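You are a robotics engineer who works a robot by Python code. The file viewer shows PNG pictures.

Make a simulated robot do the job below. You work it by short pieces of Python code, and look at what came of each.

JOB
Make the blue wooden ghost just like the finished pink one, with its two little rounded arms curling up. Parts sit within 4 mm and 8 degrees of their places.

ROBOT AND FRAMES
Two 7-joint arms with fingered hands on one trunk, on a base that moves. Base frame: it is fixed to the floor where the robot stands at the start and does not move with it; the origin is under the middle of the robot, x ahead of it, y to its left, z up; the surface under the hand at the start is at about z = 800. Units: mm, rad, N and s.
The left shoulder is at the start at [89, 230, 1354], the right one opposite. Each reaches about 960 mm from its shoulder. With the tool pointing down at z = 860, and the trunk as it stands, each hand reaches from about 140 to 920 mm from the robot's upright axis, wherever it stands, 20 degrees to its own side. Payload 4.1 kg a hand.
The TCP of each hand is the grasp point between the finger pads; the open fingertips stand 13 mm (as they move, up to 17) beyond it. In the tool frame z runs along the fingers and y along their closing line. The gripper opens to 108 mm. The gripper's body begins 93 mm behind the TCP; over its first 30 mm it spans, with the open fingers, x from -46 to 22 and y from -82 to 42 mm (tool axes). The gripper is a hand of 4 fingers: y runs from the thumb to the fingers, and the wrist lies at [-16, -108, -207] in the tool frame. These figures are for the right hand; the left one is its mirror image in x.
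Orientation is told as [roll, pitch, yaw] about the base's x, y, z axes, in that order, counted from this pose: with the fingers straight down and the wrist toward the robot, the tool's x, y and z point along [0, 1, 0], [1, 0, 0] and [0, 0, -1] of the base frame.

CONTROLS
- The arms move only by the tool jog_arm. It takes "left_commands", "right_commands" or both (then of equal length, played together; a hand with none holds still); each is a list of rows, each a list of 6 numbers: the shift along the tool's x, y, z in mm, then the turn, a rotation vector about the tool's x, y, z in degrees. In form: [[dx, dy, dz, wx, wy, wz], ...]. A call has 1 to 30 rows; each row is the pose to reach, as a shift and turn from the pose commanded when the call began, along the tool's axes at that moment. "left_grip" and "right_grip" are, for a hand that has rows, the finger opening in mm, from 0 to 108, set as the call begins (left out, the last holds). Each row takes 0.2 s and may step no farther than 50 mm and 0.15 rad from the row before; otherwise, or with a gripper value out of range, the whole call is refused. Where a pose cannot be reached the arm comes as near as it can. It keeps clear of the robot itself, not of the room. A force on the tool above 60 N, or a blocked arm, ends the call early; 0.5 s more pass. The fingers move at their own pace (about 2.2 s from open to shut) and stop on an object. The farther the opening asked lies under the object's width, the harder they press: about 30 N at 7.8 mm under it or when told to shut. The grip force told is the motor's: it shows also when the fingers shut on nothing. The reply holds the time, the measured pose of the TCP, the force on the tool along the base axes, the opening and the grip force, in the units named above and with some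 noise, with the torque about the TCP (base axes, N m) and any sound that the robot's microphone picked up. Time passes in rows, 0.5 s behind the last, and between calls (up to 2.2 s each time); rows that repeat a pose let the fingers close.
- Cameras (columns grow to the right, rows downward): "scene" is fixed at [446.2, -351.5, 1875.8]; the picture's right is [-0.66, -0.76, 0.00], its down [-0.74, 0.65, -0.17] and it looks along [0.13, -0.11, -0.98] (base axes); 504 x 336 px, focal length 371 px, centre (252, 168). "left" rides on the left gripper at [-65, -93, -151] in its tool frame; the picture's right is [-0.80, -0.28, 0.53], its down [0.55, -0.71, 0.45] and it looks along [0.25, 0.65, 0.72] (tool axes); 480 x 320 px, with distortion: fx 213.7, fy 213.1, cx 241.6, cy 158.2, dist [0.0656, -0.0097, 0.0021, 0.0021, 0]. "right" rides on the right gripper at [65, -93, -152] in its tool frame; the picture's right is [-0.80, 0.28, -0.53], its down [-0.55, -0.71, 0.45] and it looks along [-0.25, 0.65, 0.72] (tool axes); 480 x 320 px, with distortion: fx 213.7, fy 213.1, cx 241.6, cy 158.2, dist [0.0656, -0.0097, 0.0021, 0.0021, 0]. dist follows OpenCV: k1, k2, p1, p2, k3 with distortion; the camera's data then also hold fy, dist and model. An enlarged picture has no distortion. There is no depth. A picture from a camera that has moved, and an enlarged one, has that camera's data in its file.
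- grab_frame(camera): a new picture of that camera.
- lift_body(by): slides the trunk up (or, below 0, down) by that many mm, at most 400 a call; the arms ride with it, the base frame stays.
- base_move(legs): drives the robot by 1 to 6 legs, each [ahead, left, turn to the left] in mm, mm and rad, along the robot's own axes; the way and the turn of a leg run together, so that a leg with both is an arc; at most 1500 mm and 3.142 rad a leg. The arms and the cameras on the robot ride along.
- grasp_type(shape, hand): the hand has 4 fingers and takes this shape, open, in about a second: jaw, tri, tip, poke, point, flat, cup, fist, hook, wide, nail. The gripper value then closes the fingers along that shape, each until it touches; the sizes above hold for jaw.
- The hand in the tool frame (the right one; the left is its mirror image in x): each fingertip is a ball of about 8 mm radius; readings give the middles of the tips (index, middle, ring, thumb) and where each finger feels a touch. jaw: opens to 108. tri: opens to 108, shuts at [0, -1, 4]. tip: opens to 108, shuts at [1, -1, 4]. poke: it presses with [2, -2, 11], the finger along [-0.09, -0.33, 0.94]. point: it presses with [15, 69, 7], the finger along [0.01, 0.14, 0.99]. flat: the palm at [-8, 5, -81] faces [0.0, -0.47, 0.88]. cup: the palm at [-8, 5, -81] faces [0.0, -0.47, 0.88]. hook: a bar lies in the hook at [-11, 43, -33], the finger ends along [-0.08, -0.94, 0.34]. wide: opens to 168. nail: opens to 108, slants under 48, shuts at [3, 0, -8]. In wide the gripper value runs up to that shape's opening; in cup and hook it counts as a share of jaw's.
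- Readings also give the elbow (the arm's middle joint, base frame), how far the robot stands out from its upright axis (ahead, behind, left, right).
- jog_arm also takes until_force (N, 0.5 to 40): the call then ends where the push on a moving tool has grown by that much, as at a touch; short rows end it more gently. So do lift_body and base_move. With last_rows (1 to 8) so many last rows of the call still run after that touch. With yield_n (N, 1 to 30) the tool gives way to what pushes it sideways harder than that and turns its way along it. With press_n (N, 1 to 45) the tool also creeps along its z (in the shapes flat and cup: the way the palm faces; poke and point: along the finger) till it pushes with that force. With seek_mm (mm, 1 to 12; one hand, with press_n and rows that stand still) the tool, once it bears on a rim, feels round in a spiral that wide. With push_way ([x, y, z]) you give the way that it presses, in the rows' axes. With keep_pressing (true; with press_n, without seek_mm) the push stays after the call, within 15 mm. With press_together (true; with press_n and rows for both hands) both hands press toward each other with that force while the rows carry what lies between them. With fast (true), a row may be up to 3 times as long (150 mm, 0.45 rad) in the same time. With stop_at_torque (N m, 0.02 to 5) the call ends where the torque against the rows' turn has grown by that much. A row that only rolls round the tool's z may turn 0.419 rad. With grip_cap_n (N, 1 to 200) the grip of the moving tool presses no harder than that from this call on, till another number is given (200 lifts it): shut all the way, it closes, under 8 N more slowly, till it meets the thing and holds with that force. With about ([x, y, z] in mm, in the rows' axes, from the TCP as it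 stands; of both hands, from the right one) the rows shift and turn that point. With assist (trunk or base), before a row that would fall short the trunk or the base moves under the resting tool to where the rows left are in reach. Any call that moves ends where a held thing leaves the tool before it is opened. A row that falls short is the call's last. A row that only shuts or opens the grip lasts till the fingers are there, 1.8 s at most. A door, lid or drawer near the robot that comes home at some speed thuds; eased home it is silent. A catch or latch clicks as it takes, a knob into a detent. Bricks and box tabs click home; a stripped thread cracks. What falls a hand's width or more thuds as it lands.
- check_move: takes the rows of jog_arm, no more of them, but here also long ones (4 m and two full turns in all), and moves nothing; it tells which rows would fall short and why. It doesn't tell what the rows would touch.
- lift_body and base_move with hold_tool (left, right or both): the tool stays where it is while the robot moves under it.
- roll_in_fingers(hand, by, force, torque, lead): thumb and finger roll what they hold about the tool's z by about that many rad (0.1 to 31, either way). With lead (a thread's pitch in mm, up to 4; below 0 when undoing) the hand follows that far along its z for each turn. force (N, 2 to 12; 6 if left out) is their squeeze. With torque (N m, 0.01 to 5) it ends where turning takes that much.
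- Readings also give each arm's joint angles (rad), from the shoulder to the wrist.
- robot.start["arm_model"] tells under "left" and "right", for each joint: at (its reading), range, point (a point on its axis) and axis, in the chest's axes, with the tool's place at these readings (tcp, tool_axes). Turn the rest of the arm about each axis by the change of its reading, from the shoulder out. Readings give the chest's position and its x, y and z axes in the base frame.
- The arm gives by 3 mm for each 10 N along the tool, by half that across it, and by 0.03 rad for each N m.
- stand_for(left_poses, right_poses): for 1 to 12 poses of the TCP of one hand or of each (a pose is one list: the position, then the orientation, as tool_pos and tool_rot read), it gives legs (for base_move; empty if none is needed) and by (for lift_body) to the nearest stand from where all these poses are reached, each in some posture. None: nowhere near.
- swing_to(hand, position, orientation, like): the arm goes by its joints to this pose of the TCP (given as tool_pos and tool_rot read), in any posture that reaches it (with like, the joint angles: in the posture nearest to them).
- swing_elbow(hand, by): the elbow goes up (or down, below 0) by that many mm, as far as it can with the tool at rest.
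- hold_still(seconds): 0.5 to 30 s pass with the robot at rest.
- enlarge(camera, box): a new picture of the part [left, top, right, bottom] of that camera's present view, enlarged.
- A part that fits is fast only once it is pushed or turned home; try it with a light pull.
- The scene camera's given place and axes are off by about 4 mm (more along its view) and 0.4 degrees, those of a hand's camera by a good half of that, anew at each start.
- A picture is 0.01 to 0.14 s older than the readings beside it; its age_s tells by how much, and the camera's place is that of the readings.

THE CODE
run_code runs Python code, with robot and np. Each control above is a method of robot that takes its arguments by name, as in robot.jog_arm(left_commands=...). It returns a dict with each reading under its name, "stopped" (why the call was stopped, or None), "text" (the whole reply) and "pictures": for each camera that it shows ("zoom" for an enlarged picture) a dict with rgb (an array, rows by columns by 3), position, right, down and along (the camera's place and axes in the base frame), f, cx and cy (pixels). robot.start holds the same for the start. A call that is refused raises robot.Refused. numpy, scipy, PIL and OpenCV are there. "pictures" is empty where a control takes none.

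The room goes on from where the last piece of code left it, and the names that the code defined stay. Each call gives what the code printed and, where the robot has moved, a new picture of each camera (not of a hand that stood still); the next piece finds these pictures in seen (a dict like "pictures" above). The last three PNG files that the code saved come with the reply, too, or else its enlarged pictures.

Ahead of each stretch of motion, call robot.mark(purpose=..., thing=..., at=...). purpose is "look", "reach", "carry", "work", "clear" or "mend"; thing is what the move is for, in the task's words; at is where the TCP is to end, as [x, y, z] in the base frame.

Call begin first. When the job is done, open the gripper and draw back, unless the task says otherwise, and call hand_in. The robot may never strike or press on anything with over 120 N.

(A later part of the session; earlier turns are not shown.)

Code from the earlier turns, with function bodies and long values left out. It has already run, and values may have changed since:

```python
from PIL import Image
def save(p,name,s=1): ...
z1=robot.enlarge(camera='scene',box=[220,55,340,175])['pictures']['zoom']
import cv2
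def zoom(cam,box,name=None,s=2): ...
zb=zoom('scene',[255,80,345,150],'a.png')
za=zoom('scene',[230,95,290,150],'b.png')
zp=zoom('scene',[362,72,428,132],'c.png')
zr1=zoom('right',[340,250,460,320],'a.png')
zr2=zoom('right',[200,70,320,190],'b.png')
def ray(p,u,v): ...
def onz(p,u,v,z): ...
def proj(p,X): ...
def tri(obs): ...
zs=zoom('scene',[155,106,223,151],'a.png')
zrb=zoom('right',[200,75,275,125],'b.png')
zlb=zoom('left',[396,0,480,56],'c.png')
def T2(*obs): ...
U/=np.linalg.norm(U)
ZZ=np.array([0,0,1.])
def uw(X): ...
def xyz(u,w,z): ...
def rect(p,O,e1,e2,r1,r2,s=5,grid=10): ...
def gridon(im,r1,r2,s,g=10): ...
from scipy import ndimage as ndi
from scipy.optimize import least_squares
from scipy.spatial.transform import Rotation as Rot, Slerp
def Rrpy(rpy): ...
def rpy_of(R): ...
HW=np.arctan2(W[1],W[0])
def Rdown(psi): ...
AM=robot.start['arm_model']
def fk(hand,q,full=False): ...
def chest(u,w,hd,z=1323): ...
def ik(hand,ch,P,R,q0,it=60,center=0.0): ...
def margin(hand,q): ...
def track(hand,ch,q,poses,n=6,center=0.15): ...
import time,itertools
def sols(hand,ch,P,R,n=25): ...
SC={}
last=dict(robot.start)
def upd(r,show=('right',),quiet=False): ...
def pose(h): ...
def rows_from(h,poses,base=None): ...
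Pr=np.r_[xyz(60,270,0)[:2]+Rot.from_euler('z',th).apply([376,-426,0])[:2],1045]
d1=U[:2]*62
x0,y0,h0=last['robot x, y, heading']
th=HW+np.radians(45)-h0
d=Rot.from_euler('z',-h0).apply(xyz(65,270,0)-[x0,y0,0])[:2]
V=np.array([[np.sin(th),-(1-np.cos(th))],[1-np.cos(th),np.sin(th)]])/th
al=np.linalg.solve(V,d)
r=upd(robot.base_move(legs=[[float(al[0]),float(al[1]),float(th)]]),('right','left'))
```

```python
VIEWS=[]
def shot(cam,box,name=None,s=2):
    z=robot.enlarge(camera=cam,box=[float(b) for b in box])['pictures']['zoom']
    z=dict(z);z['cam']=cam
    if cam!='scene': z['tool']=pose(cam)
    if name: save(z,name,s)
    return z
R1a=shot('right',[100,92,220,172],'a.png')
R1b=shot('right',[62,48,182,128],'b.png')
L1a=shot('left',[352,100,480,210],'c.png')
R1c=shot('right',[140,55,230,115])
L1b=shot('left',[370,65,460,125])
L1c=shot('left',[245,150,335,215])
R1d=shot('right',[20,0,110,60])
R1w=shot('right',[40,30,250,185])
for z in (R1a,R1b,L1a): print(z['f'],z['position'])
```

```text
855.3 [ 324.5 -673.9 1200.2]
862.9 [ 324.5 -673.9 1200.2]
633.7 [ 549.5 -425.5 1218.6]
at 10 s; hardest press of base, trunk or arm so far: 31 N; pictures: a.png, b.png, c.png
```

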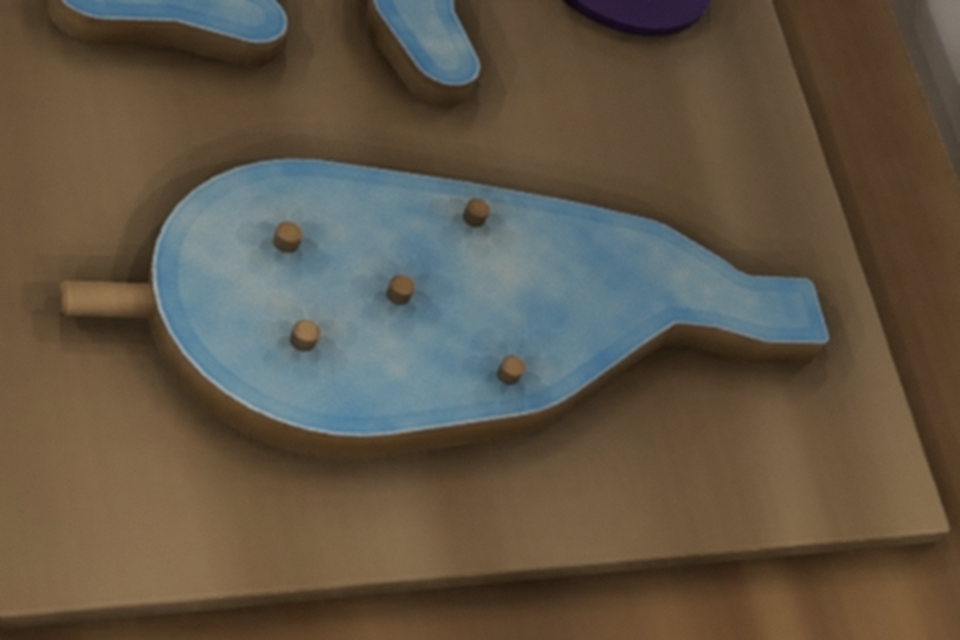

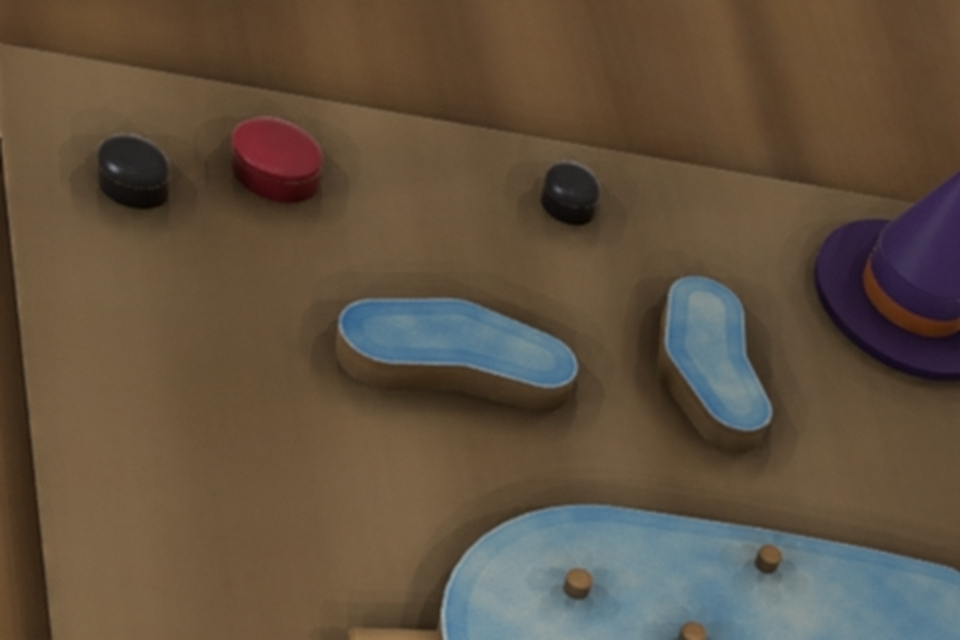

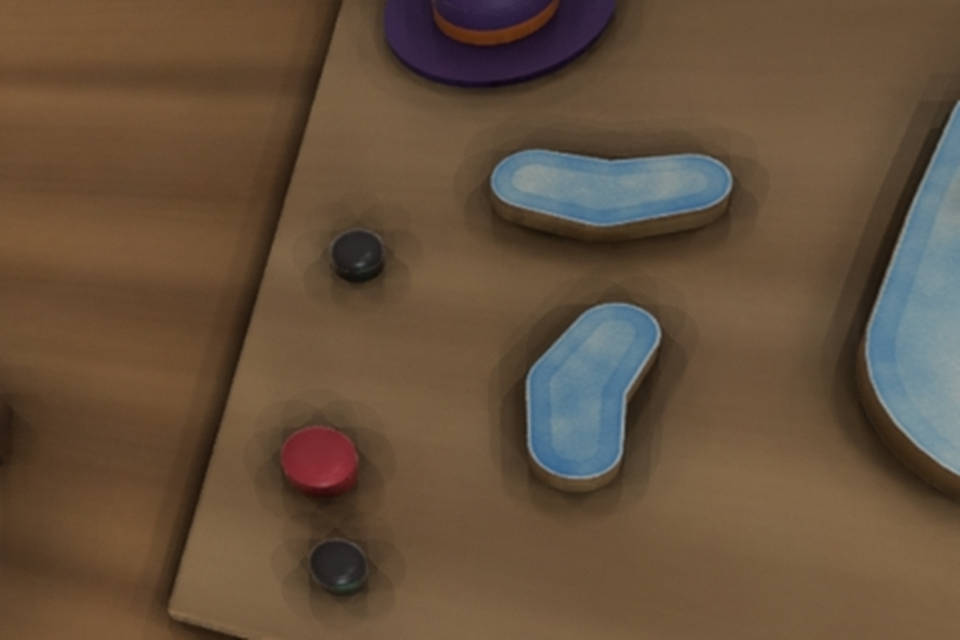

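```python
def score(p,kind):
    a=np.asarray(p['rgb']).astype(np.float32);R,G,B=a[...,0],a[...,1],a[...,2]
    if kind=='blue': return (B-R)
    if kind=='peg': return (R-B)
    if kind=='red': return (R-1.6*G+0.4*B)
    if kind=='black': return (B-R)
    if kind=='pink': return (B-G)
    if kind=='purple': return (B-G)
def contour_at(p,kind,uv,rad,thr=None,up=4,sig=0.6):
    s=cv2.GaussianBlur(score(p,kind),(0,0),sig)
    H,Wd=s.shape;x0=int(max(0,uv[0]-rad));x1=int(min(Wd,uv[0]+rad+1));y0=int(max(0,uv[1]-rad));y1=int(min(H,uv[1]+rad+1))
    c=cv2.resize(s[y0:y1,x0:x1],None,fx=up,fy=up,interpolation=cv2.INTER_CUBIC)
    sx,sy=int((uv[0]-x0)*up),int((uv[1]-y0)*up)
    t=thr
    if t is None:
        cc=c-c.min();t=c.min()+cv2.threshold((cc/cc.max()*255).astype(np.uint8),0,255,cv2.THRESH_OTSU)[0]/255*cc.max()
    for it in range(3):
        m=ndi.binary_fill_holes(c>t);lab,n=ndi.label(m)
        k=lab[sy,sx]
        if k==0:
            dd,ii=ndi.distance_transform_edt(lab==0,return_indices=True);k=lab[ii[0][sy,sx],ii[1][sy,sx]]
        m=lab==k
        if thr is not None: break
        di=ndi.distance_transform_edt(m);do=ndi.distance_transform_edt(~m)
        t=(np.median(c[(di>1.2*up)&(di<2.5*up)])+np.median(c[(do>1.5*up)&(do<3*up)]))/2
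    cs,_=cv2.findContours(m.astype(np.uint8),cv2.RETR_EXTERNAL,cv2.CHAIN_APPROX_NONE)
    q=max(cs,key=len)[:,0,:].astype(float)
    return (q+0.5)/up+[x0,y0]
def overlay(p,curves,name=None,s=2,crop=None):
    im=cv2.resize(np.asarray(p['rgb']).astype(np.uint8),None,fx=s,fy=s,interpolation=cv2.INTER_CUBIC)
    for i,c in enumerate(curves):
        col=(0,255,0)
        if isinstance(c,tuple): c,col=c
        for q in np.atleast_2d(c):
            if np.all(np.isfinite(q)) and abs(q).max()<5000:
                x,y=int(q[0]*s),int(q[1]*s)
                if 0<=x<im.shape[1] and 0<=y<im.shape[0]: im[y,x]=col
    if name: Image.fromarray(im).save(name)
    return im
OBS=[] # (view, object, contour)
def add(p,obj,kind,uv2,rad,**k):
    c=contour_at(p,kind,np.array(uv2)/2,rad,**k);OBS.append((p,obj,c));return c
zb=dict(zb,cam='scene');za=dict(za,cam='scene')
cs=[add(zb,n,'peg',uv,10) for n,uv in dict(pAL=(412,305),pAR=(562,353),pN=(467,398),pEL=(400,456),pER=(488,484)).items()]
cs+=[add(zb,'body','blue',(480,260),170),add(zb,'arm1','blue',(190,240),50),add(zb,'arm2','blue',(145,435),50)]
overlay(zb,cs,'a.png')
cs=[add(R1a,n,'peg',uv,12) for n,uv in dict(pAL=(477,212),pAR=(511,369),pN=(401,289),pEL=(288,236),pER=(305,334)).items()]
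cs+=[add(R1a,'body','blue',(560,280),230)]
overlay(R1a,cs,'b.png')
cs=[add(R1b,'arm1','blue',(715,350),55),add(R1b,'arm2','blue',(460,335),70),add(R1b,'nose','red',(277,158),32),add(R1b,'eye2','black',(133,170),26),add(R1b,'eye1','black',(570,192),24)]
i1=overlay(R1b,cs)
cs=[add(L1a,'arm1','blue',(610,188),70),add(L1a,'arm2','blue',(585,390),55),add(L1a,'nose','red',(320,460),28),add(L1a,'eye2','black',(339,566),22),add(L1a,'eye1','black',(357,255),22)]
i2=overlay(L1a,cs)
cs=[add(za,'nose','red',(275,434),28),add(za,'eye2','black',(283,564),22),add(za,'eye1','black',(341,168),22)]
i3=overlay(za,cs)
Image.fromarray(np.vstack([i1[80:480],np.hstack([i2[120:620,260:760],i3[120:620,160:620]])])).save('c.png')
```

```text
at 10 s; hardest press of base, trunk or arm so far: 31 N; pictures: a.png, b.png, c.png
```

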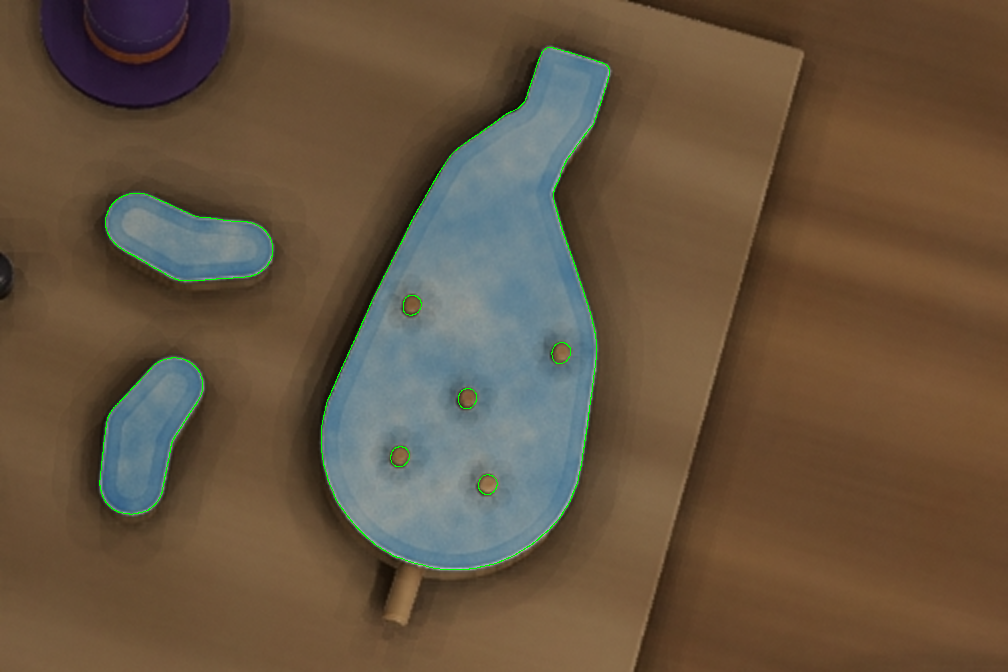

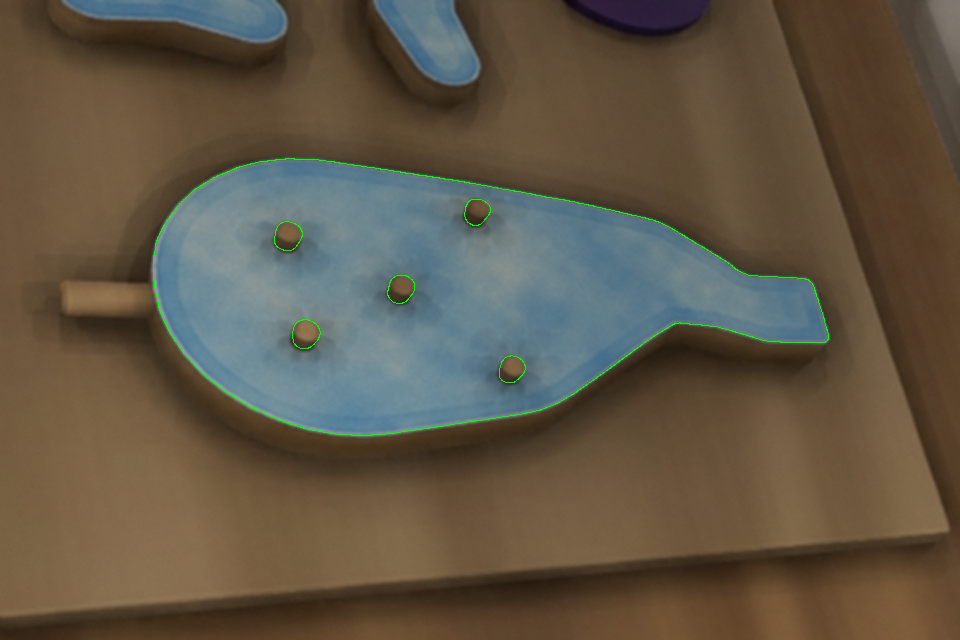

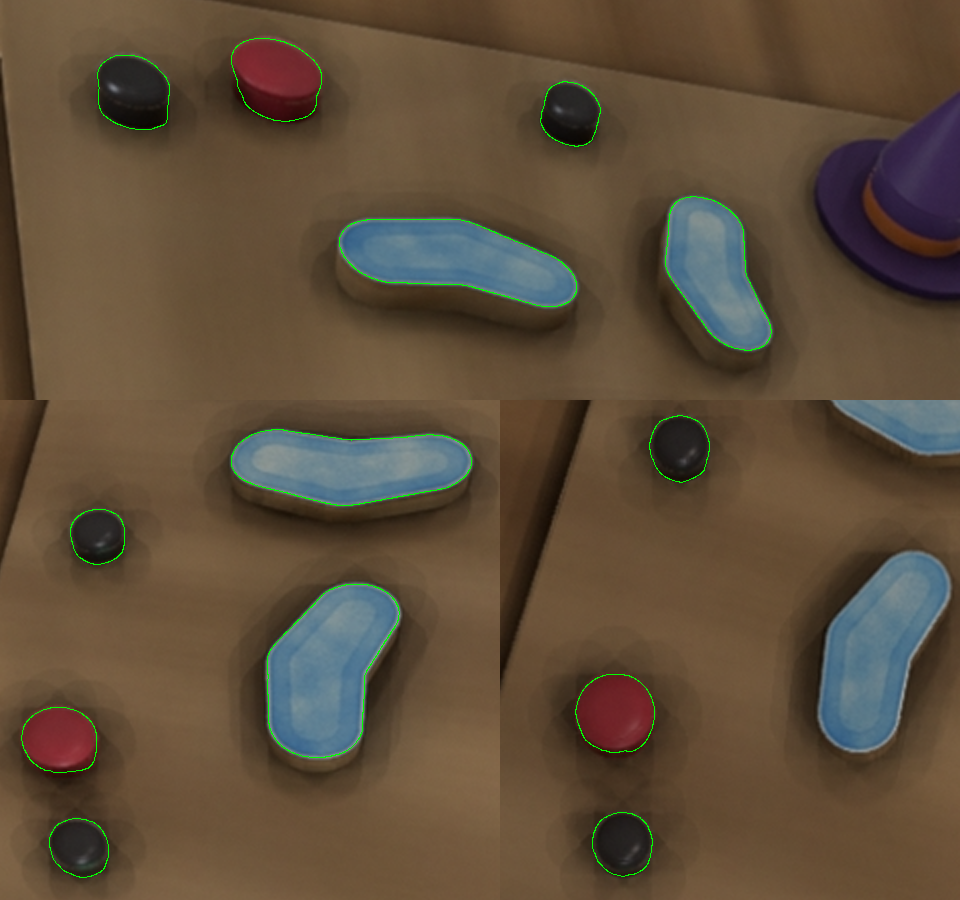

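```python
save(L1c,'a.png',2)
im=np.hstack([cv2.resize(R1c['rgb'],None,fx=2,fy=2,interpolation=cv2.INTER_CUBIC)[:,:600],cv2.resize(L1b['rgb'],None,fx=2,fy=2,interpolation=cv2.INTER_CUBIC)[:,:700]])
Image.fromarray(im).save('b.png')
im=np.hstack([cv2.resize(R1d['rgb'],None,fx=2,fy=2,interpolation=cv2.INTER_CUBIC)[:,:700],cv2.resize(SC['hat']['rgb'],None,fx=2,fy=2,interpolation=cv2.INTER_CUBIC)[:640,200:800]])
Image.fromarray(im).save('c.png')
```

```text
at 10 s; hardest press of base, trunk or arm so far: 31 N; pictures: a.png, b.png, c.png
```

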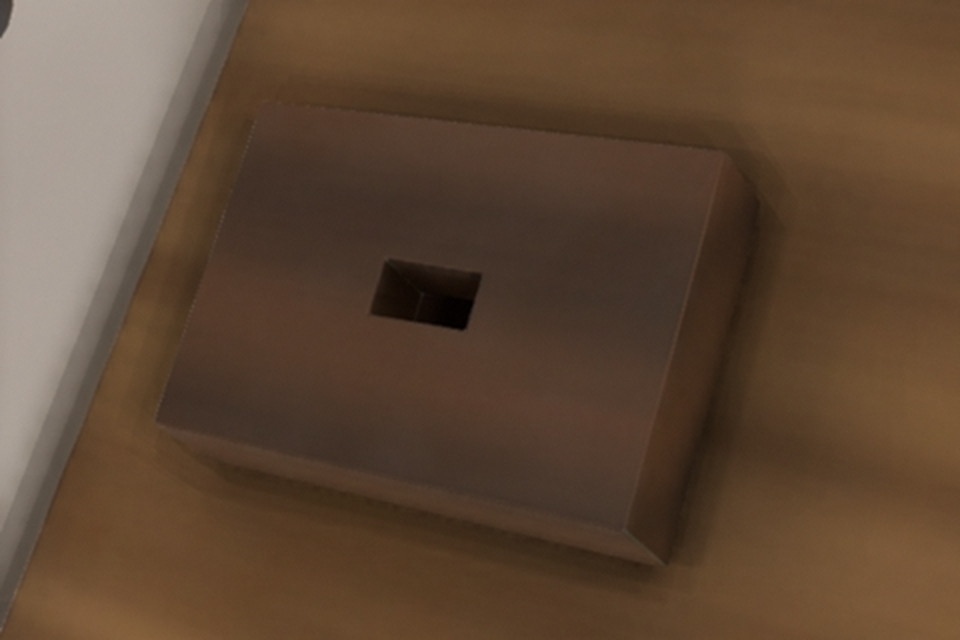

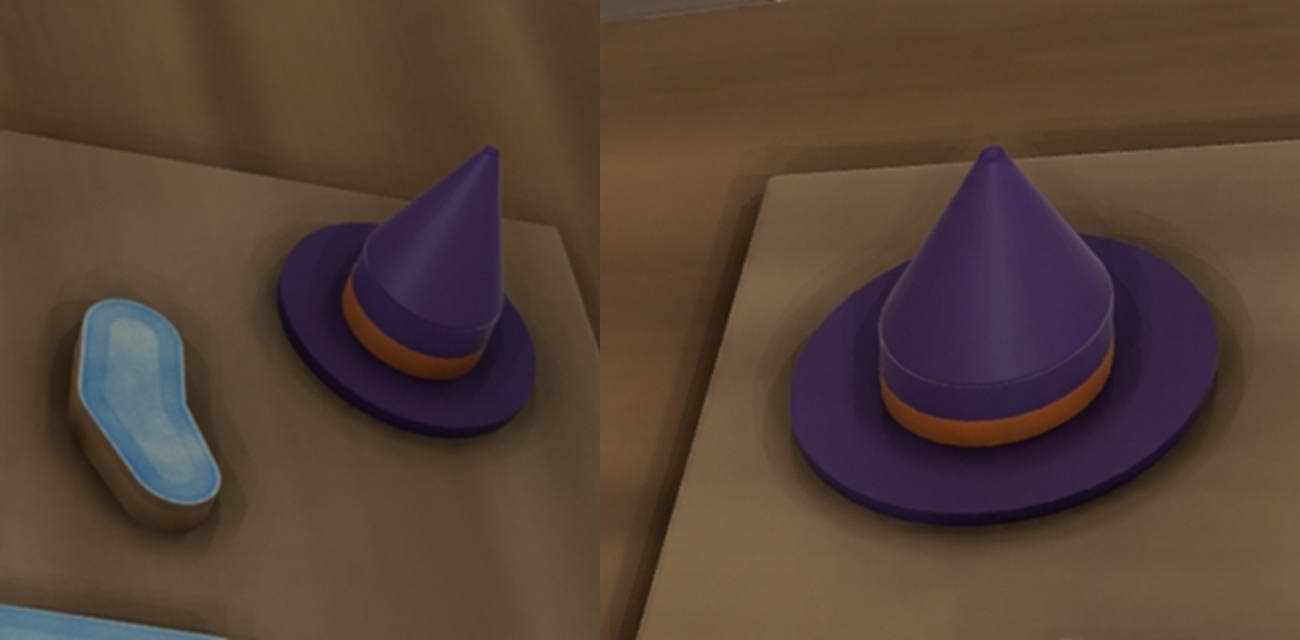

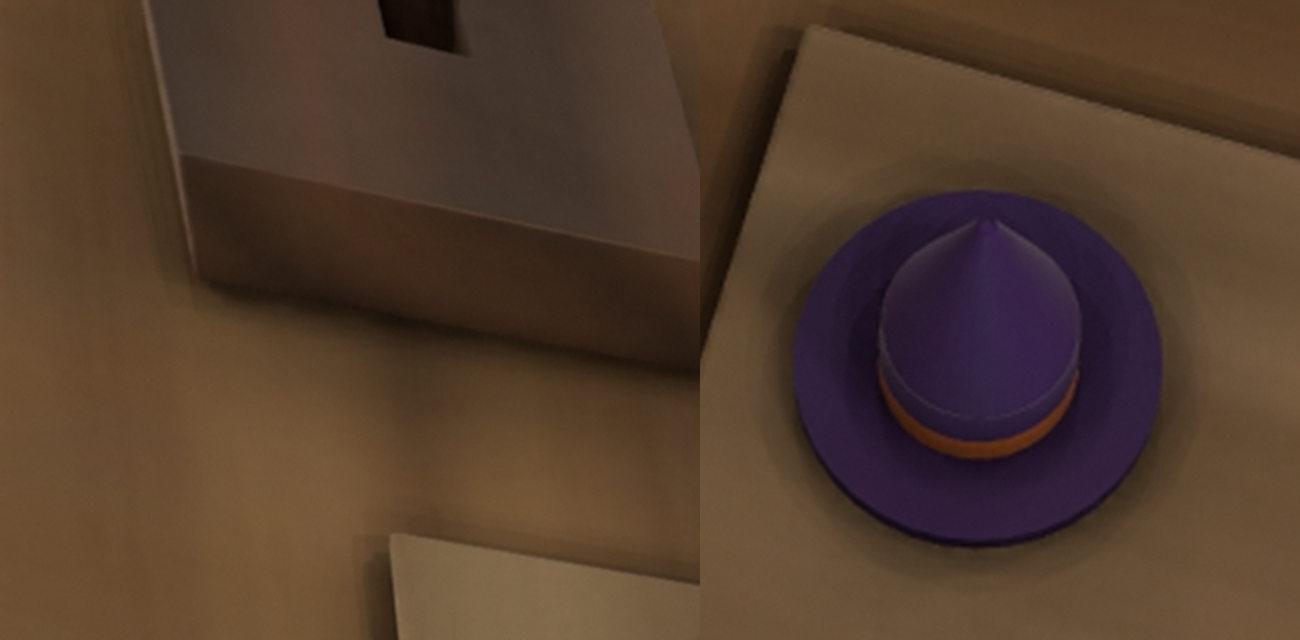

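```python
for p,c in ((zs,'scene'),(z1,'scene'),(zp,'scene'),(zrb,'right'),(zr1,'right'),(zr2,'right'),(zlb,'left')): p['cam']=c
PT=[]
def pt(name,*obs):
    for p,u,v in obs: PT.append((p,name,np.array([u,v])/2))
pt('A',(zs,183,470),(zrb,208,68),(zlb,165,406),(L1c,157,423))
pt('B',(zs,279,94),(zlb,321,51),(L1c,261,100))
pt('C',(zs,820,205),(zrb,626,530),(L1c,724,151))
pt('D',(zs,722,592),(zrb,318,477),(L1c,626,530),(R1d,181,153))
pt('Db',(zs,736,616),(zrb,259,547),(L1c,667,566),(R1d,197,279))
pt('s1',(zs,437,358),(zrb,383,253),(zlb,569,208),(L1c,369,316))
pt('s2',(zs,452,295),(zrb,431,263),(zlb,592,149),(L1c,386,259))
pt('s3',(zs,565,319),(zrb,456,346),(zlb,793,119),(L1c,483,272),(R1d,471,57))
pt('s4',(zs,550,382),(zrb,407,335),(zlb,768,182),(L1c,466,331),(R1d,385,37))
pt('hattip',(R1c,492,151),(L1b,392,153),(SC['hat'],988-700+200,225))
pt('bBL',(R1c,556,227),(L1b,170,177),(SC['hat'],809-700+200,25))
pt('bFL',(R1d,391,533),(L1a,168,609),(za,96,613),(zr2,335,357))
pt('bBR',(R1a,948,530),(zb,803,50))
def vkey(p): return (p['cam'],)+tuple(np.round(p['position'],1))
CAL={c:np.zeros(6) for c in ('scene','right','left')};VD={}
def corr(p,cal=None,vd=None):
    cal=CAL if cal is None else cal;vd=VD if vd is None else vd
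    d=cal[p['cam']]+vd.get(vkey(p),0)
    M=np.array([p['right'],p['down'],p['along']]).T
    u_,s_,v_=np.linalg.svd(M);M=u_@v_
    M2=M@Rot.from_rotvec(d[3:]*1e-3).as_matrix()
    q=dict(p);q['position']=np.array(p['position'])+M@d[:3];q['right'],q['down'],q['along']=M2.T
    return q
def back(p,uv,z):
    uv=np.atleast_2d(uv)
    d=p['along']+np.outer((uv[:,0]-p['cx'])/p['f'],p['right'])+np.outer((uv[:,1]-p['cy'])/p['f'],p['down'])
    return p['position']+d*((z-p['position'][2])/d[:,2])[:,None]
def moments(q):
    m0=q.mean(0);q=q-m0;x,y=q[:,0],q[:,1];x1,y1=np.roll(x,-1),np.roll(y,-1);cr=x*y1-x1*y;A=cr.sum()/2
    cx=((x+x1)*cr).sum()/6/A;cy=((y+y1)*cr).sum()/6/A
    xx=((x*x+x*x1+x1*x1)*cr).sum()/12/A-cx*cx;yy=((y*y+y*y1+y1*y1)*cr).sum()/12/A-cy*cy;xy=((x*y1+2*x*y+2*x1*y1+x1*y)*cr).sum()/24/A-cx*cy
    w_,v_=np.linalg.eigh([[xx,xy],[xy,yy]]);S_=v_@np.diag(np.sqrt(w_))@v_.T
    return np.array([cx+m0[0],cy+m0[1],S_[0,0],S_[1,1],S_[0,1]])
ANG=np.linspace(0,2*np.pi,16,endpoint=False);DIRS=np.c_[np.cos(ANG),np.sin(ANG)]
CA=np.linspace(0,2*np.pi,72,endpoint=False);CIRC=np.c_[np.cos(CA),np.sin(CA),0*CA]
def cylpts(x,y,z0,h,r): return np.vstack([CIRC*r+[x,y,z0],CIRC*r+[x,y,z0+h]])
PAR={}
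def initpar():
    for p,o,c in OBS:
        if o in PAR: continue
        if o.startswith(('body','arm')): PAR[o]=moments(back(corr(p),c,816)[:,:2])
        else: PAR[o]=back(corr(p),c.mean(0),819 if o[0]=='p' else 811)[0,:2]
    for p,o,uv in PT:
        if o not in PAR: PAR[o]=tri([(corr(a),*b) for a,n,b in PT if n==o])[0]
PAR.update(zb=np.array([805.]),zbody=np.array([816.]),zarm=np.array([815.]),peg=np.array([6,3.]),eye_=np.array([9,7.]),nose_=np.array([9,10.]))
EXTRA=[]
def BA(verbose=True):
    initpar()
    vk=sorted({vkey(p) for p,_,_ in OBS+PT if p['cam']!='scene'})
    names=list(PAR);sizes=[len(PAR[n]) for n in names]
    x0=np.concatenate([CAL[c] for c in CAL]+[VD.get(k,np.zeros(6)) for k in vk]+[PAR[n] for n in names])
    hs=[(c@DIRS.T).max(0) for _,_,c in OBS]
    def unpack(x):
        cal={c:x[6*i:6*i+6] for i,c in enumerate(CAL)};i=18
        vd={k:x[i+6*j:i+6*j+6] for j,k in enumerate(vk)};i+=6*len(vk);par={}
        for n,s in zip(names,sizes): par[n]=x[i:i+s];i+=s
        return cal,vd,par
    def res(x,det=False):
        cal,vd,par=unpack(x);out=[];cache={};lab=[]
        def C(p):
            if id(p) not in cache: cache[id(p)]=corr(p,cal,vd)
            return cache[id(p)]
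        for (p,o,c),h in zip(OBS,hs):
            q=C(p)
            if o.startswith(('body','arm')):
                z=par['zbody' if o.startswith('body') else 'zarm'][0]
                r_=(moments(back(q,c[::3],z)[:,:2])-par[o])/0.12
            else:
                if o[0]=='p': z0=par['zbody'][0];hh,rr=par['peg'];sg=0.25
                else: z0=par['zb'][0];hh,rr=par['eye_' if o.startswith('eye') else 'nose_'];sg=0.7
                X=cylpts(*par[o],z0,hh,rr);mm=((X[0]-q['position'])@q['along'])/q['f']
                r_=((proj(q,X)@DIRS.T).max(0)-h)*mm/sg
            out.append(r_);lab.append((p['cam'],o))
        for p,o,uv in PT:
            q=C(p);mm=((par[o]-q['position'])@q['along'])/q['f']
            out.append((proj(q,par[o])-uv)*mm/0.35);lab.append((p['cam'],o))
        if det: return list(zip(lab,out))
        out.append(np.array([par[n][2]-par['zb'][0] for n in ('bBL','bFL','bBR')])/0.3)
        zz=np.array([par[n][2] for n in ('A','B','C','D','s1','s2','s3','s4')]);out.append((zz-zz.mean())/0.1)
        out.append(cal['scene']/[4,4,6,6,6,6]);out+=[cal[c]/[2.2,2.2,3,3.5,3.5,3.5] for c in ('right','left')]
        out+=[v/[0.3,0.3,0.3,1,1,1] for v in vd.values()]
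        out+=[np.atleast_1d(f(par)) for f in EXTRA]
        return np.concatenate(out)
    s=least_squares(res,x0,loss='soft_l1',f_scale=2,x_scale=1.0,max_nfev=15)
    cal,vd,par=unpack(s.x);CAL.update(cal);VD.update(vd);PAR.update(par)
    cov=np.linalg.pinv(s.jac.T@s.jac);sd=unpack(np.sqrt(np.diag(cov)))
    if verbose:
        print('cost',s.cost,len(s.fun))
        for c in CAL: print(c,CAL[c],'+-',sd[0][c])
        for k in vk: print(k,VD[k])
        for n in names:
            v=PAR[n]
            if n in('zb','zbody','zarm','peg','eye_','nose_'): print(n,v,'+-',sd[2][n])
            else: print(n,uw(np.r_[v[:2],0])[:2],v[2:],'+-',sd[2][n][:3])
        print('big:',[(l,round(float(np.abs(r_).max()),1)) for l,r_ in res(s.x,True) if np.abs(r_).max()>2])
t0=time.time();BA();print(time.time()-t0)
```

```text
Traceback (most recent call last):
  File "code23", line 100, in <module>
    t0=time.time();BA();print(time.time()-t0)
                   ~~^^
  File "code23", line 52, in BA
    initpar()
    ~~~~~~~^^
  File "code23", line 48, in initpar
    if o not in PAR: PAR[o]=tri([(corr(a),*b) for a,n,b in PT if n==o])[0]
                                  ~~~~^^^
  File "code23", line 22, in corr
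    d=cal[p['cam']]+vd.get(vkey(p),0)
          ~^^^^^^^
KeyError: 'cam'
at 10 s; hardest press of base, trunk or arm so far: 31 N; pictures: none, as the robot has not moved
```

```python
for p in SC.values(): p['cam']='scene'
t0=time.time();BA();print(time.time()-t0)
```

```text
cost 265.3223845033074 493
scene [-1.53  2.4  -2.49 -2.07 -1.21 -2.8 ] +- [3.09 3.15 2.92 3.11 2.94 1.95]
right [ 4.48  2.21  1.2   0.71  0.64 -1.15] +- [2.24 1.87 2.14 2.27 2.18 1.9 ]
left [ 1.24 -0.94  1.8   0.88  0.29  0.73] +- [1.81 1.88 2.29 2.47 2.51 1.7 ]
('left', np.float64(469.6), np.float64(-72.4), np.float64(1190.4)) [ 0.36  0.2  -0.16 -0.19  0.64  0.61]
('left', np.float64(549.5), np.float64(-425.5), np.float64(1218.6)) [ 0.03 -0.55  0.97  0.94 -0.39  0.02]
('right', np.float64(289.1), np.float64(-362.0), np.float64(1197.6)) [-1.07 -0.22 -0.02  0.5  -0.75 -0.17]
('right', np.float64(324.5), np.float64(-673.9), np.float64(1200.2)) [ 2.44  1.04  0.67  0.1   1.16 -0.74]
zb [806.82] +- [2.53]
zbody [816.83] +- [2.52]
zarm [815.53] +- [2.5]
peg [5.09 2.61] +- [0.21 0.04]
eye_ [8.63 7.06] +- [0.55 0.11]
nose_ [8.83 9.15] +- [0.69 0.15]
pAL [-148.27  909.69] [] +- [2.37 2.19]
pAR [-99.9  906.42] [] +- [2.3  2.21]
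pN [-124.62  884.73] [] +- [2.3  2.16]
pEL [-140.48  861.41] [] +- [2.29 2.12]
pER [-112.24  859.65] [] +- [2.26 2.13]
body [-125.58  902.74] [ 26.45  35.28 -11.04] +- [2.34 2.2  0.14]
arm1 [-220.72  913.91] [11.48  8.43  3.81] +- [2.47 2.19 0.08]
arm2 [-217.42  849.78] [ 7.46 12.36 -3.28] +- [2.38 2.1  0.08]
nose [-275.47  818.86] [] +- [2.43 2.08]
eye2 [-265.18  787.94] [] +- [2.37 2.05]
eye1 [-277.24  888.46] [] +- [2.53 2.16]
A [-477.62  739.87] [826.97] +- [2.68 2.17 2.5 ]
B [-480.93  819.68] [827.01] +- [2.82 2.22 2.51]
C [-371.42  824.44] [826.84] +- [2.6  2.15 2.51]
D [-367.48  743.06] [826.98] +- [2.47 2.08 2.5 ]
Db [-366.78  742.95] [804.24] +- [2.53 2.12 2.75]
s1 [-435.41  774.63] [826.99] +- [2.64 2.15 2.5 ]
s2 [-436.15  787.64] [826.97] +- [2.66 2.16 2.5 ]
s3 [-412.88  788.13] [827.03] +- [2.62 2.15 2.5 ]
s4 [-412.35  775.08] [827.03] +- [2.6  2.14 2.5 ]
hattip [-254.43  981.94] [868.22] +- [2.66 2.34 2.86]
bBL [-296.47 1034.45] [808.71] +- [2.89 2.44 2.83]
bFL [-306.    765.11] [807.76] +- [2.42 2.07 2.56]
bBR [ -46.93 1027.19] [806.57] +- [2.46 2.55 2.55]
big: [(('scene', 'arm1'), 2.6), (('right', 'pAR'), 2.3), (('left', 'arm1'), 2.3), (('scene', 'A'), 2.1), (('right', 'A'), 5.0), (('scene', 'C'), 2.3), (('right', 'C'), 7.2), (('left', 'C'), 3.2), (('right', 'D'), 3.2), (('scene', 'Db'), 3.2), (('right', 'Db'), 7.9), (('right', 'Db'), 5.1), (('right', 's1'), 3.9), (('right', 's2'), 4.5), (('right', 's3'), 3.6), (('right', 's4'), 3.1), (('right', 'hattip'), 8.0), (('right', 'bBL'), 5.5), (('right', 'bFL'), 3.2), (('scene', 'bFL'), 2.7), (('right', 'bFL'), 6.9), (('right', 'bBR'), 4.2), (('scene', 'bBR'), 2.2)]
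10.3355872631073
at 10 s; hardest press of base, trunk or arm so far: 31 N; pictures: none, as the robot has not moved
```

```python
OLD={vkey(zrb),vkey(zlb),vkey(zs)}
CAL['odo']=np.zeros(6)
def corr(p,cal=None,vd=None):
    cal=CAL if cal is None else cal;vd=VD if vd is None else vd
    k=vkey(p);d=cal[p['cam']]+vd.get(k,0)
    M=np.array([p['right'],p['down'],p['along']]).T
    u_,s_,v_=np.linalg.svd(M);M=u_@v_
    M2=M@Rot.from_rotvec(d[3:]*1e-3).as_matrix();pos=np.array(p['position'])+M@d[:3]
    if k in OLD:
        o=cal['odo'];Ro=Rot.from_rotvec(o[3:]*1e-3).as_matrix();pos=Ro@pos+o[:3];M2=Ro@M2
    q=dict(p);q['position']=pos;q['right'],q['down'],q['along']=M2.T
    return q
import inspect
VSIG=np.array([0.3,0.3,0.3,1,1,1])
def BA(verbose=True,nfev=15):
    initpar()
    vk=sorted({vkey(p) for p,_,_ in OBS+PT if p['cam']!='scene'})
    names=list(PAR);sizes=[len(PAR[n]) for n in names]
    x0=np.concatenate([CAL[c] for c in CAL]+[VD.get(k,np.zeros(6)) for k in vk]+[PAR[n] for n in names])
    hs=[(c@DIRS.T).max(0) for _,_,c in OBS]
    def unpack(x):
        cal={c:x[6*i:6*i+6] for i,c in enumerate(CAL)};i=6*len(CAL)
        vd={k:x[i+6*j:i+6*j+6] for j,k in enumerate(vk)};i+=6*len(vk);par={}
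        for n,s in zip(names,sizes): par[n]=x[i:i+s];i+=s
        return cal,vd,par
    keys={id(p):vkey(p) for p,_,_ in OBS+PT};memo={};cmemo={}
    def res(x,det=False):
        cal,vd,par=unpack(x);out=[];lab=[];sig={}
        def C(p):
            k=keys[id(p)];s=(id(p),cal[p['cam']].tobytes(),vd[k].tobytes() if k in vd else b'',cal['odo'].tobytes() if k in OLD else b'')
            if s not in cmemo: cmemo[s]=corr(p,cal,vd)
            return cmemo[s],s
        for i,((p,o,c),h) in enumerate(zip(OBS,hs)):
            q,s=C(p)
            if o.startswith(('body','arm')):
                z=par['zbody' if o.startswith('body') else 'zarm'][0];kk=(i,s,z)
                if kk not in memo: memo[kk]=moments(back(q,c[::3],z)[:,:2])
                r_=(memo[kk]-par[o])/0.12
            else:
                if o[0]=='p': z0=par['zbody'][0];hh,rr=par['peg'];sg=0.3
                else: z0=par['zb'][0];hh,rr=par['eye_' if o.startswith('eye') else 'nose_'];sg=0.8
                kk=(i,s,z0,hh,rr,par[o].tobytes())
                if kk not in memo:
                    X=cylpts(*par[o],z0,hh,rr);mm=((X[0]-q['position'])@q['along'])/q['f']
                    memo[kk]=((proj(q,X)@DIRS.T).max(0)-h)*mm/sg
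                r_=memo[kk]
            out.append(r_);lab.append((p['cam'],o))
        for p,o,uv in PT:
            q,s=C(p);mm=((par[o]-q['position'])@q['along'])/q['f']
            out.append((proj(q,par[o])-uv)*mm/0.35);lab.append((p['cam'],o))
        if det: return list(zip(lab,out))
        out.append(np.array([par[n][2]-par['zb'][0] for n in ('bBL','bFL','bBR')])/0.3)
        zz=np.array([par[n][2] for n in ('A','B','C','D','s1','s2','s3','s4')]);out.append((zz-zz.mean())/0.1)
        out.append(cal['scene']/[4,4,6,6,6,6]);out+=[cal[c]/[2.2,2.2,3,3.5,3.5,3.5] for c in ('right','left')]
        out.append(cal['odo']/[8,8,0.2,0.5,0.5,10])
        out+=[v/VSIG for v in vd.values()]
        out+=[np.atleast_1d(f(par)) for f in EXTRA]
        return np.concatenate(out)
    s=least_squares(res,x0,loss='soft_l1',f_scale=2,x_scale=1.0,max_nfev=nfev)
    cal,vd,par=unpack(s.x);CAL.update(cal);VD.update(vd);PAR.update(par)
    cov=np.linalg.pinv(s.jac.T@s.jac);sd=unpack(np.sqrt(np.diag(cov)))
    if verbose:
        print('cost',s.cost,len(s.fun))
        for c in CAL: print(c,CAL[c],'+-',sd[0][c])
        for k in vk: print(k[0],np.array(k[1:]),VD[k])
        for n in names:
            v=PAR[n]
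            if n in('zb','zbody','zarm','peg','eye_','nose_'): print(n,v,'+-',sd[2][n])
            elif verbose==2 or len(v)!=3 or n in('s1','hattip','Db'): print(n,uw(np.r_[v[:2],0])[:2],v[2:],'+-',sd[2][n][:3])
        print('big:',[(l,round(float(np.abs(r_).max()),1)) for l,r_ in res(s.x,True) if np.abs(r_).max()>2])
t0=time.time();BA(2);print(time.time()-t0)
```

```text
cost 49.583111649568394 499
scene [-1.77  2.82 -2.14 -6.09 -3.09  1.55] +- [3.03 3.23 4.28 3.35 2.86 3.3 ]
right [ 0.34 -0.3   0.1   1.38  5.   -2.78] +- [1.7  1.87 2.03 2.3  2.11 2.22]
left [ 0.9  -0.18  0.04 -0.33 -1.4   2.15] +- [1.83 1.68 2.25 2.37 2.56 2.22]
odo [-2.7  -4.71  0.04 -0.1  -0.15  4.26] +- [1.85 3.01 0.2  0.49 0.48 2.7 ]
left [ 469.6  -72.4 1190.4] [ 0.07 -0.08 -0.08  0.47  0.55 -0.26]
left [ 549.5 -425.5 1218.6] [-0.05  0.08  0.08 -0.5  -0.68  0.43]
right [ 289.1 -362.  1197.6] [-0.06 -0.07 -0.03  0.43 -0.45 -0.21]
right [ 324.5 -673.9 1200.2] [ 0.07  0.06  0.03 -0.32  0.84 -0.01]
zb [811.3] +- [3.78]
zbody [824.54] +- [3.66]
zarm [821.58] +- [3.68]
peg [4.73 2.62] +- [0.24 0.05]
eye_ [9.33 6.88] +- [0.57 0.12]
nose_ [9.75 8.91] +- [0.74 0.17]
pAL [-147.5   902.54] [] +- [2.57 1.91]
pAR [-99.81 899.28] [] +- [2.38 1.96]
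pN [-124.15  877.93] [] +- [2.41 1.86]
pEL [-139.76  854.98] [] +- [2.4 1.8]
pER [-111.91  853.21] [] +- [2.3  1.82]
body [-125.07  895.62] [ 26.08  34.72 -10.89] +- [2.47 1.93 0.21]
arm1 [-219.67  907.24] [11.34  8.32  3.76] +- [2.87 1.88 0.11]
arm2 [-216.32  843.95] [ 7.38 12.19 -3.24] +- [2.65 1.78 0.09]
nose [-274.04  813.77] [] +- [2.81 1.82]
eye2 [-263.86  783.22] [] +- [2.68 1.83]
eye1 [-275.9  882.6] [] +- [3.05 1.85]
A [-474.83  735.37] [830.89] +- [3.53 2.45 3.7 ]
B [-478.31  814.52] [830.93] +- [3.85 2.27 3.69]
C [-368.86  818.6 ] [830.91] +- [3.27 1.98 3.69]
D [-365.79  739.2 ] [830.91] +- [2.99 2.11 3.69]
Db [-366.44  739.32] [805.38] +- [3.04 2.13 3.88]
s1 [-433.    769.96] [830.93] +- [3.43 2.23 3.69]
s2 [-433.78  782.85] [830.91] +- [3.48 2.2  3.69]
s3 [-410.85  783.81] [830.93] +- [3.36 2.13 3.69]
s4 [-410.27  770.9 ] [830.94] +- [3.32 2.16 3.69]
hattip [-253.78  977.03] [869.61] +- [3.22 2.01 3.43]
bBL [-295.75 1028.84] [811.31] +- [3.72 2.2  3.8 ]
bFL [-304.98  761.04] [811.14] +- [2.8  1.94 3.78]
bBR [ -47.83 1020.08] [811.27] +- [2.6  2.64 3.79]
big: [(('scene', 'body'), 2.1), (('right', 'body'), 2.1)]
4.05638861656189
at 10 s; hardest press of base, trunk or arm so far: 31 N; pictures: none, as the robot has not moved
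```

```python
q=corr(zp);zt=PAR['A'][2]
a=back(q,[140/2,410/2],zt)[0];b=back(q,[495/2,637/2],zt)[0]
e1=(b-a)/np.linalg.norm(b-a);nrm=np.cross(e1,ZZ);cenP=(a+b)/2-nrm*40;print(uw(e1),np.linalg.norm(b-a),uw(cenP))
q2=corr(SC['pink2'])
r1=(-72,72);r2=(50,115)
im=rect(q2,cenP+nrm*16,e1,ZZ,r1,r2,8)
# blue templates
TM={}
for o in ('arm1','arm2','body'):
    for p,n,c in OBS:
        if n==o and p['cam']==('left' if o!='body' else 'scene'):
            TM[o]=uw(back(corr(p),c,PAR['zarm' if o!='body' else 'zbody'][0]))[:,:2]
def circ(q):
    A=np.c_[2*q,np.ones(len(q))];s=np.linalg.lstsq(A,(q**2).sum(1),rcond=None)[0];return s[:2],np.sqrt(s[2]+s[:2]@s[:2])
for p,n,c in OBS:
    if n.startswith('arm'):
        t=uw(back(corr(p),c,PAR['zarm'][0]))[:,:2];m=t.mean(0);ax=np.linalg.svd(t-m,full_matrices=False)[2][0]
        if ax.sum()<0: ax=-ax
        s=(t-m)@ax
        c1=circ(t[s<s.min()+8]);c2=circ(t[s>s.max()-8]);dd=c2[0]-c1[0]
        print(p['cam'],n,c1[0],round(c1[1],2),c2[0],round(c2[1],2),'len',np.linalg.norm(dd).round(2),'dir',np.degrees(np.arctan2(dd[1],dd[0])).round(1))
Image.fromarray(gridon(im,r1,r2,8)).save('a.png')
imP=im
```

```text
[ 0.94 -0.34  0.  ] 108.22251395411489 [119.41 983.   830.89]
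scene arm1 [-236.28  908.81] 9.52 [-202.02  908.83] 8.95 len 34.26 dir 0.0
scene arm2 [-217.    827.65] 9.67 [-212.1   860.99] 8.92 len 33.69 dir 81.6
right arm1 [-236.05  908.99] 9.67 [-202.09  908.87] 9.01 len 33.96 dir -0.2
right arm2 [-216.98  827.81] 9.75 [-212.22  861.06] 9.07 len 33.58 dir 81.9
left arm1 [-235.99  908.97] 9.69 [-202.1   908.91] 9.06 len 33.9 dir -0.1
left arm2 [-217.04  827.6 ] 9.6 [-212.09  861.14] 8.85 len 33.9 dir 81.6
at 10 s; hardest press of base, trunk or arm so far: 31 N; pictures: a.png
```

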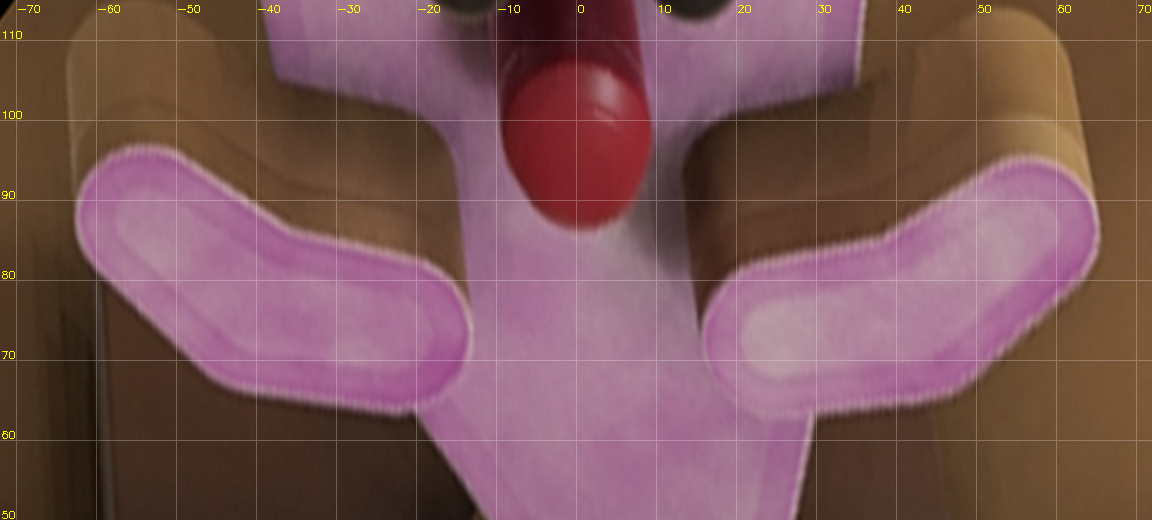

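```python
def armlocal(o,sh,hd):
    d=np.array(hd)-sh;a=np.arctan2(d[1],d[0]);c,s=np.cos(a),np.sin(a)
    return (TM[o]-sh)@np.array([[c,-s],[s,c]])
AL={'arm1':armlocal('arm1',np.array([-236.0,908.97]),[-202.1,908.9]),'arm2':armlocal('arm2',np.array([-217.04,827.6]),[-212.09,861.14])}
g=cv2.GaussianBlur(imP.astype(np.float32),(0,0),2)
G=g[...,1]+0.5*g[...,2]
ridge=G-cv2.GaussianBlur(G,(0,0),6)
def place(t,x,y,a): c,s=np.cos(a),np.sin(a);return t@np.array([[c,s],[-s,c]])+[x,y]
def topx(q): return np.c_[(q[:,0]+72)*8,(115-q[:,1])*8]
from scipy.optimize import minimize
cur=[]
for side,x0 in (('viewer left',(-22.8,72.8,154)),('viewer right',(25.3,72.3,25))):
    for o in ('arm1','arm2'):
        for flip in (0,1):
            t=AL[o][::4] if not flip else (np.array([33.9,0])-AL[o][::4])
            def f(x):
                px=topx(place(t,x[0],x[1],np.radians(x[2])))
                return -ndi.map_coordinates(ridge,[px[:,1]-.5,px[:,0]-.5],order=1).mean()
            s=minimize(f,x0,method='Nelder-Mead',options=dict(initial_simplex=np.array(x0)+np.vstack([np.zeros(3),np.diag([.5,.5,1])])))
            print(side,o,'hole at narrow end' if flip else 'hole at wide end',s.x,round(s.fun,2))
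            if not flip and (side=='viewer left')==(o=='arm2'): cur.append(topx(place(t,s.x[0],s.x[1],np.radians(s.x[2]))))
overlay({'rgb':imP},cur,'a.png',1);
```

```text
viewer left arm1 hole at wide end [-22.65  72.98 154.39] -7.04
viewer left arm1 hole at narrow end [-21.99  73.04 153.55] -13.53
viewer left arm2 hole at wide end [-22.65  73.23 154.86] -20.68
viewer left arm2 hole at narrow end [-21.85  72.89 154.61] -8.31
viewer right arm1 hole at wide end [25.34 72.34 24.19] -13.84
viewer right arm1 hole at narrow end [24.76 71.96 24.94] -5.04
viewer right arm2 hole at wide end [25.52 72.23 24.46] -7.77
viewer right arm2 hole at narrow end [24.59 72.38 23.69] -11.45
at 10 s; hardest press of base, trunk or arm so far: 31 N; pictures: a.png
```

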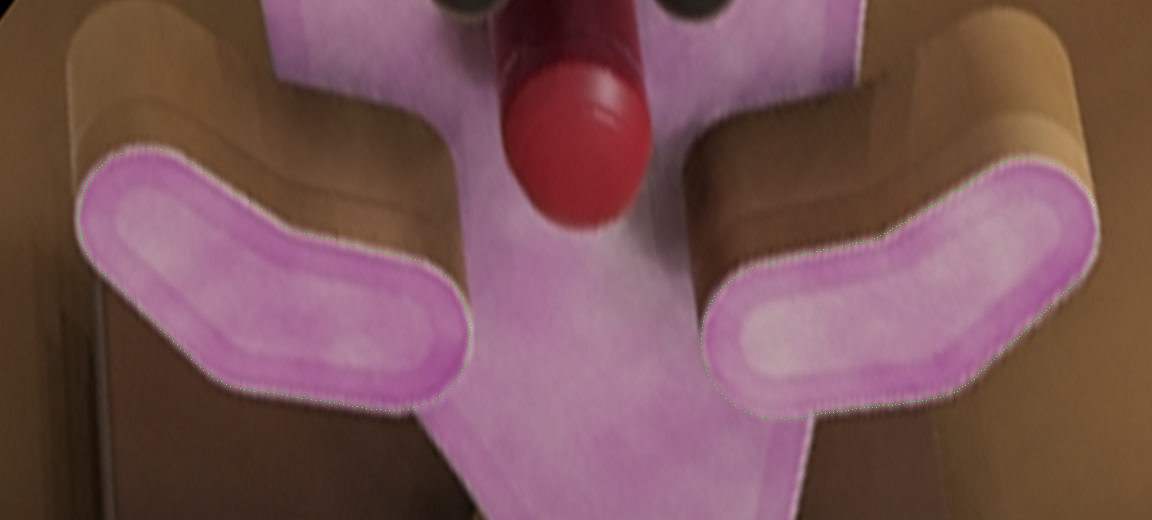

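```python
def chest_now(): return np.array(last['chest position']),np.array(last['chest axes']).T
ch=chest_now();ql=np.array(last['left_joint angles'])
p_,r_=fk('left',ql);print(uw(ch[1]@p_+ch[0]),uw(pose('left')[0]))
def jpath(hand,qa,qb,n=8,ch=None,extra=None):
    ch=ch or chest_now()
    for s in np.linspace(0,1,n+1):
        q=qa+(qb-qa)*s;p,r,pp,_=fk(hand,q,True);P=ch[1]@p+ch[0];R=ch[1]@r;pp=uw(pp@ch[1].T+ch[0])
        cam=P+R@[65 if hand=='right' else -65,-93,-152]
        print('%.2f'%s,'tcp',uw(P).round(),'elb',pp[3].round(),'wr',pp[5].round(),'cam',uw(cam).round(),'z',uw(R[:,2]),*([uw(P+R@e).round() for e in extra] if extra is not None else []))
def ik_elbow(hand,ch,P,R,q0,ef):
    c,Rc=ch;rg=np.array(AM[hand]['range'])
    def f(q):
        p,r,pp,_=fk(hand,q,True)
        return np.r_[(Rc@p+c-P),300*Rot.from_matrix(R@(Rc@r).T).as_rotvec(),ef(uw(pp[3]@Rc.T+c),q)]
    s=least_squares(f,np.clip(q0,rg[:,0]+.06,rg[:,1]-.06),bounds=(rg[:,0]+.05,rg[:,1]-.05));return s.x,np.abs(s.fun[:6]).max()
for P_,ps in ((xyz(-270,400,850),45),(xyz(-280,390,850),20),(xyz(-300,370,850),45)):
    q,e=ik_elbow('left',ch,P_,Rdown(ps),ql,lambda el,q:0.05*(el[0]+380));print(q,e,margin('left',q));jpath('left',ql,q,4)
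```

```text
[-322.52  675.38 1068.29] [-322.85  680.96 1067.3 ]
[ 1.17  0.65 -2.52  2.41 -0.15 -1.66  2.6 ] 0.16856867185057922 0.050000000000000266
0.00 tcp [-323.  675. 1068.] elb [-360.  432. 1562.] wr [-257.  588. 1275.] cam [-210.  657. 1220.] z [-0. -0. -1.]
0.25 tcp [-339.  613.  984.] elb [-424.  427. 1477.] wr [-269.  534. 1193.] cam [-222.  598. 1133.] z [-0.04 -0.05 -1.  ]
0.50 tcp [-331.  544.  917.] elb [-471.  402. 1386.] wr [-261.  465. 1126.] cam [-214.  528. 1065.] z [-0.05 -0.06 -1.  ]
0.75 tcp [-305.  472.  871.] elb [-498.  357. 1295.] wr [-238.  390. 1080.] cam [-190.  453. 1021.] z [-0.03 -0.04 -1.  ]
1.00 tcp [-270.  400.  850.] elb [-504.  295. 1211.] wr [-205.  312. 1057.] cam [-158.  380. 1002.] z [-0. -0. -1.]
[ 0.06  0.96 -1.24  2.4  -0.23 -1.12  1.07] 1.7053025658242404e-13 0.11295945330836821
0.00 tcp [-323.  675. 1068.] elb [-360.  432. 1562.] wr [-257.  588. 1275.] cam [-210.  657. 1220.] z [-0. -0. -1.]
0.25 tcp [-211.  624.  969.] elb [-472.  400. 1386.] wr [-235.  543. 1187.] cam [-155.  584. 1146.] z [ 0.25 -0.11 -0.96]
0.50 tcp [-173.  587.  935.] elb [-507.  291. 1216.] wr [-239.  482. 1134.] cam [-149.  516. 1110.] z [ 0.37 -0.02 -0.93]
0.75 tcp [-213.  524.  897.] elb [-467.  133. 1104.] wr [-255.  396. 1088.] cam [-170.  437. 1060.] z [ 0.28  0.1  -0.96]
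1.00 tcp [-280.  390.  850.] elb [-380.  -30. 1083.] wr [-258.  283. 1057.] cam [-187.  325. 1002.] z [-0. -0. -1.]
[ 1.11  0.82 -2.52  2.41 -0.28 -1.57  2.5 ] 0.1039658015256748 0.050000000000000266
0.00 tcp [-323.  675. 1068.] elb [-360.  432. 1562.] wr [-257.  588. 1275.] cam [-210.  657. 1220.] z [-0. -0. -1.]
0.25 tcp [-346.  611.  986.] elb [-436.  414. 1476.] wr [-280.  530. 1196.] cam [-232.  594. 1137.] z [-0.02 -0.04 -1.  ]
0.50 tcp [-347.  537.  918.] elb [-491.  372. 1383.] wr [-283.  455. 1128.] cam [-233.  517. 1069.] z [-0.02 -0.05 -1.  ]
0.75 tcp [-328.  455.  871.] elb [-519.  308. 1295.] wr [-266.  370. 1080.] cam [-216.  434. 1023.] z [-0.01 -0.03 -1.  ]
1.00 tcp [-300.  370.  850.] elb [-523.  228. 1221.] wr [-235.  282. 1057.] cam [-188.  350. 1002.] z [-0. -0. -1.]
at 10 s; hardest press of base, trunk or arm so far: 31 N; pictures: none, as the robot has not moved
```

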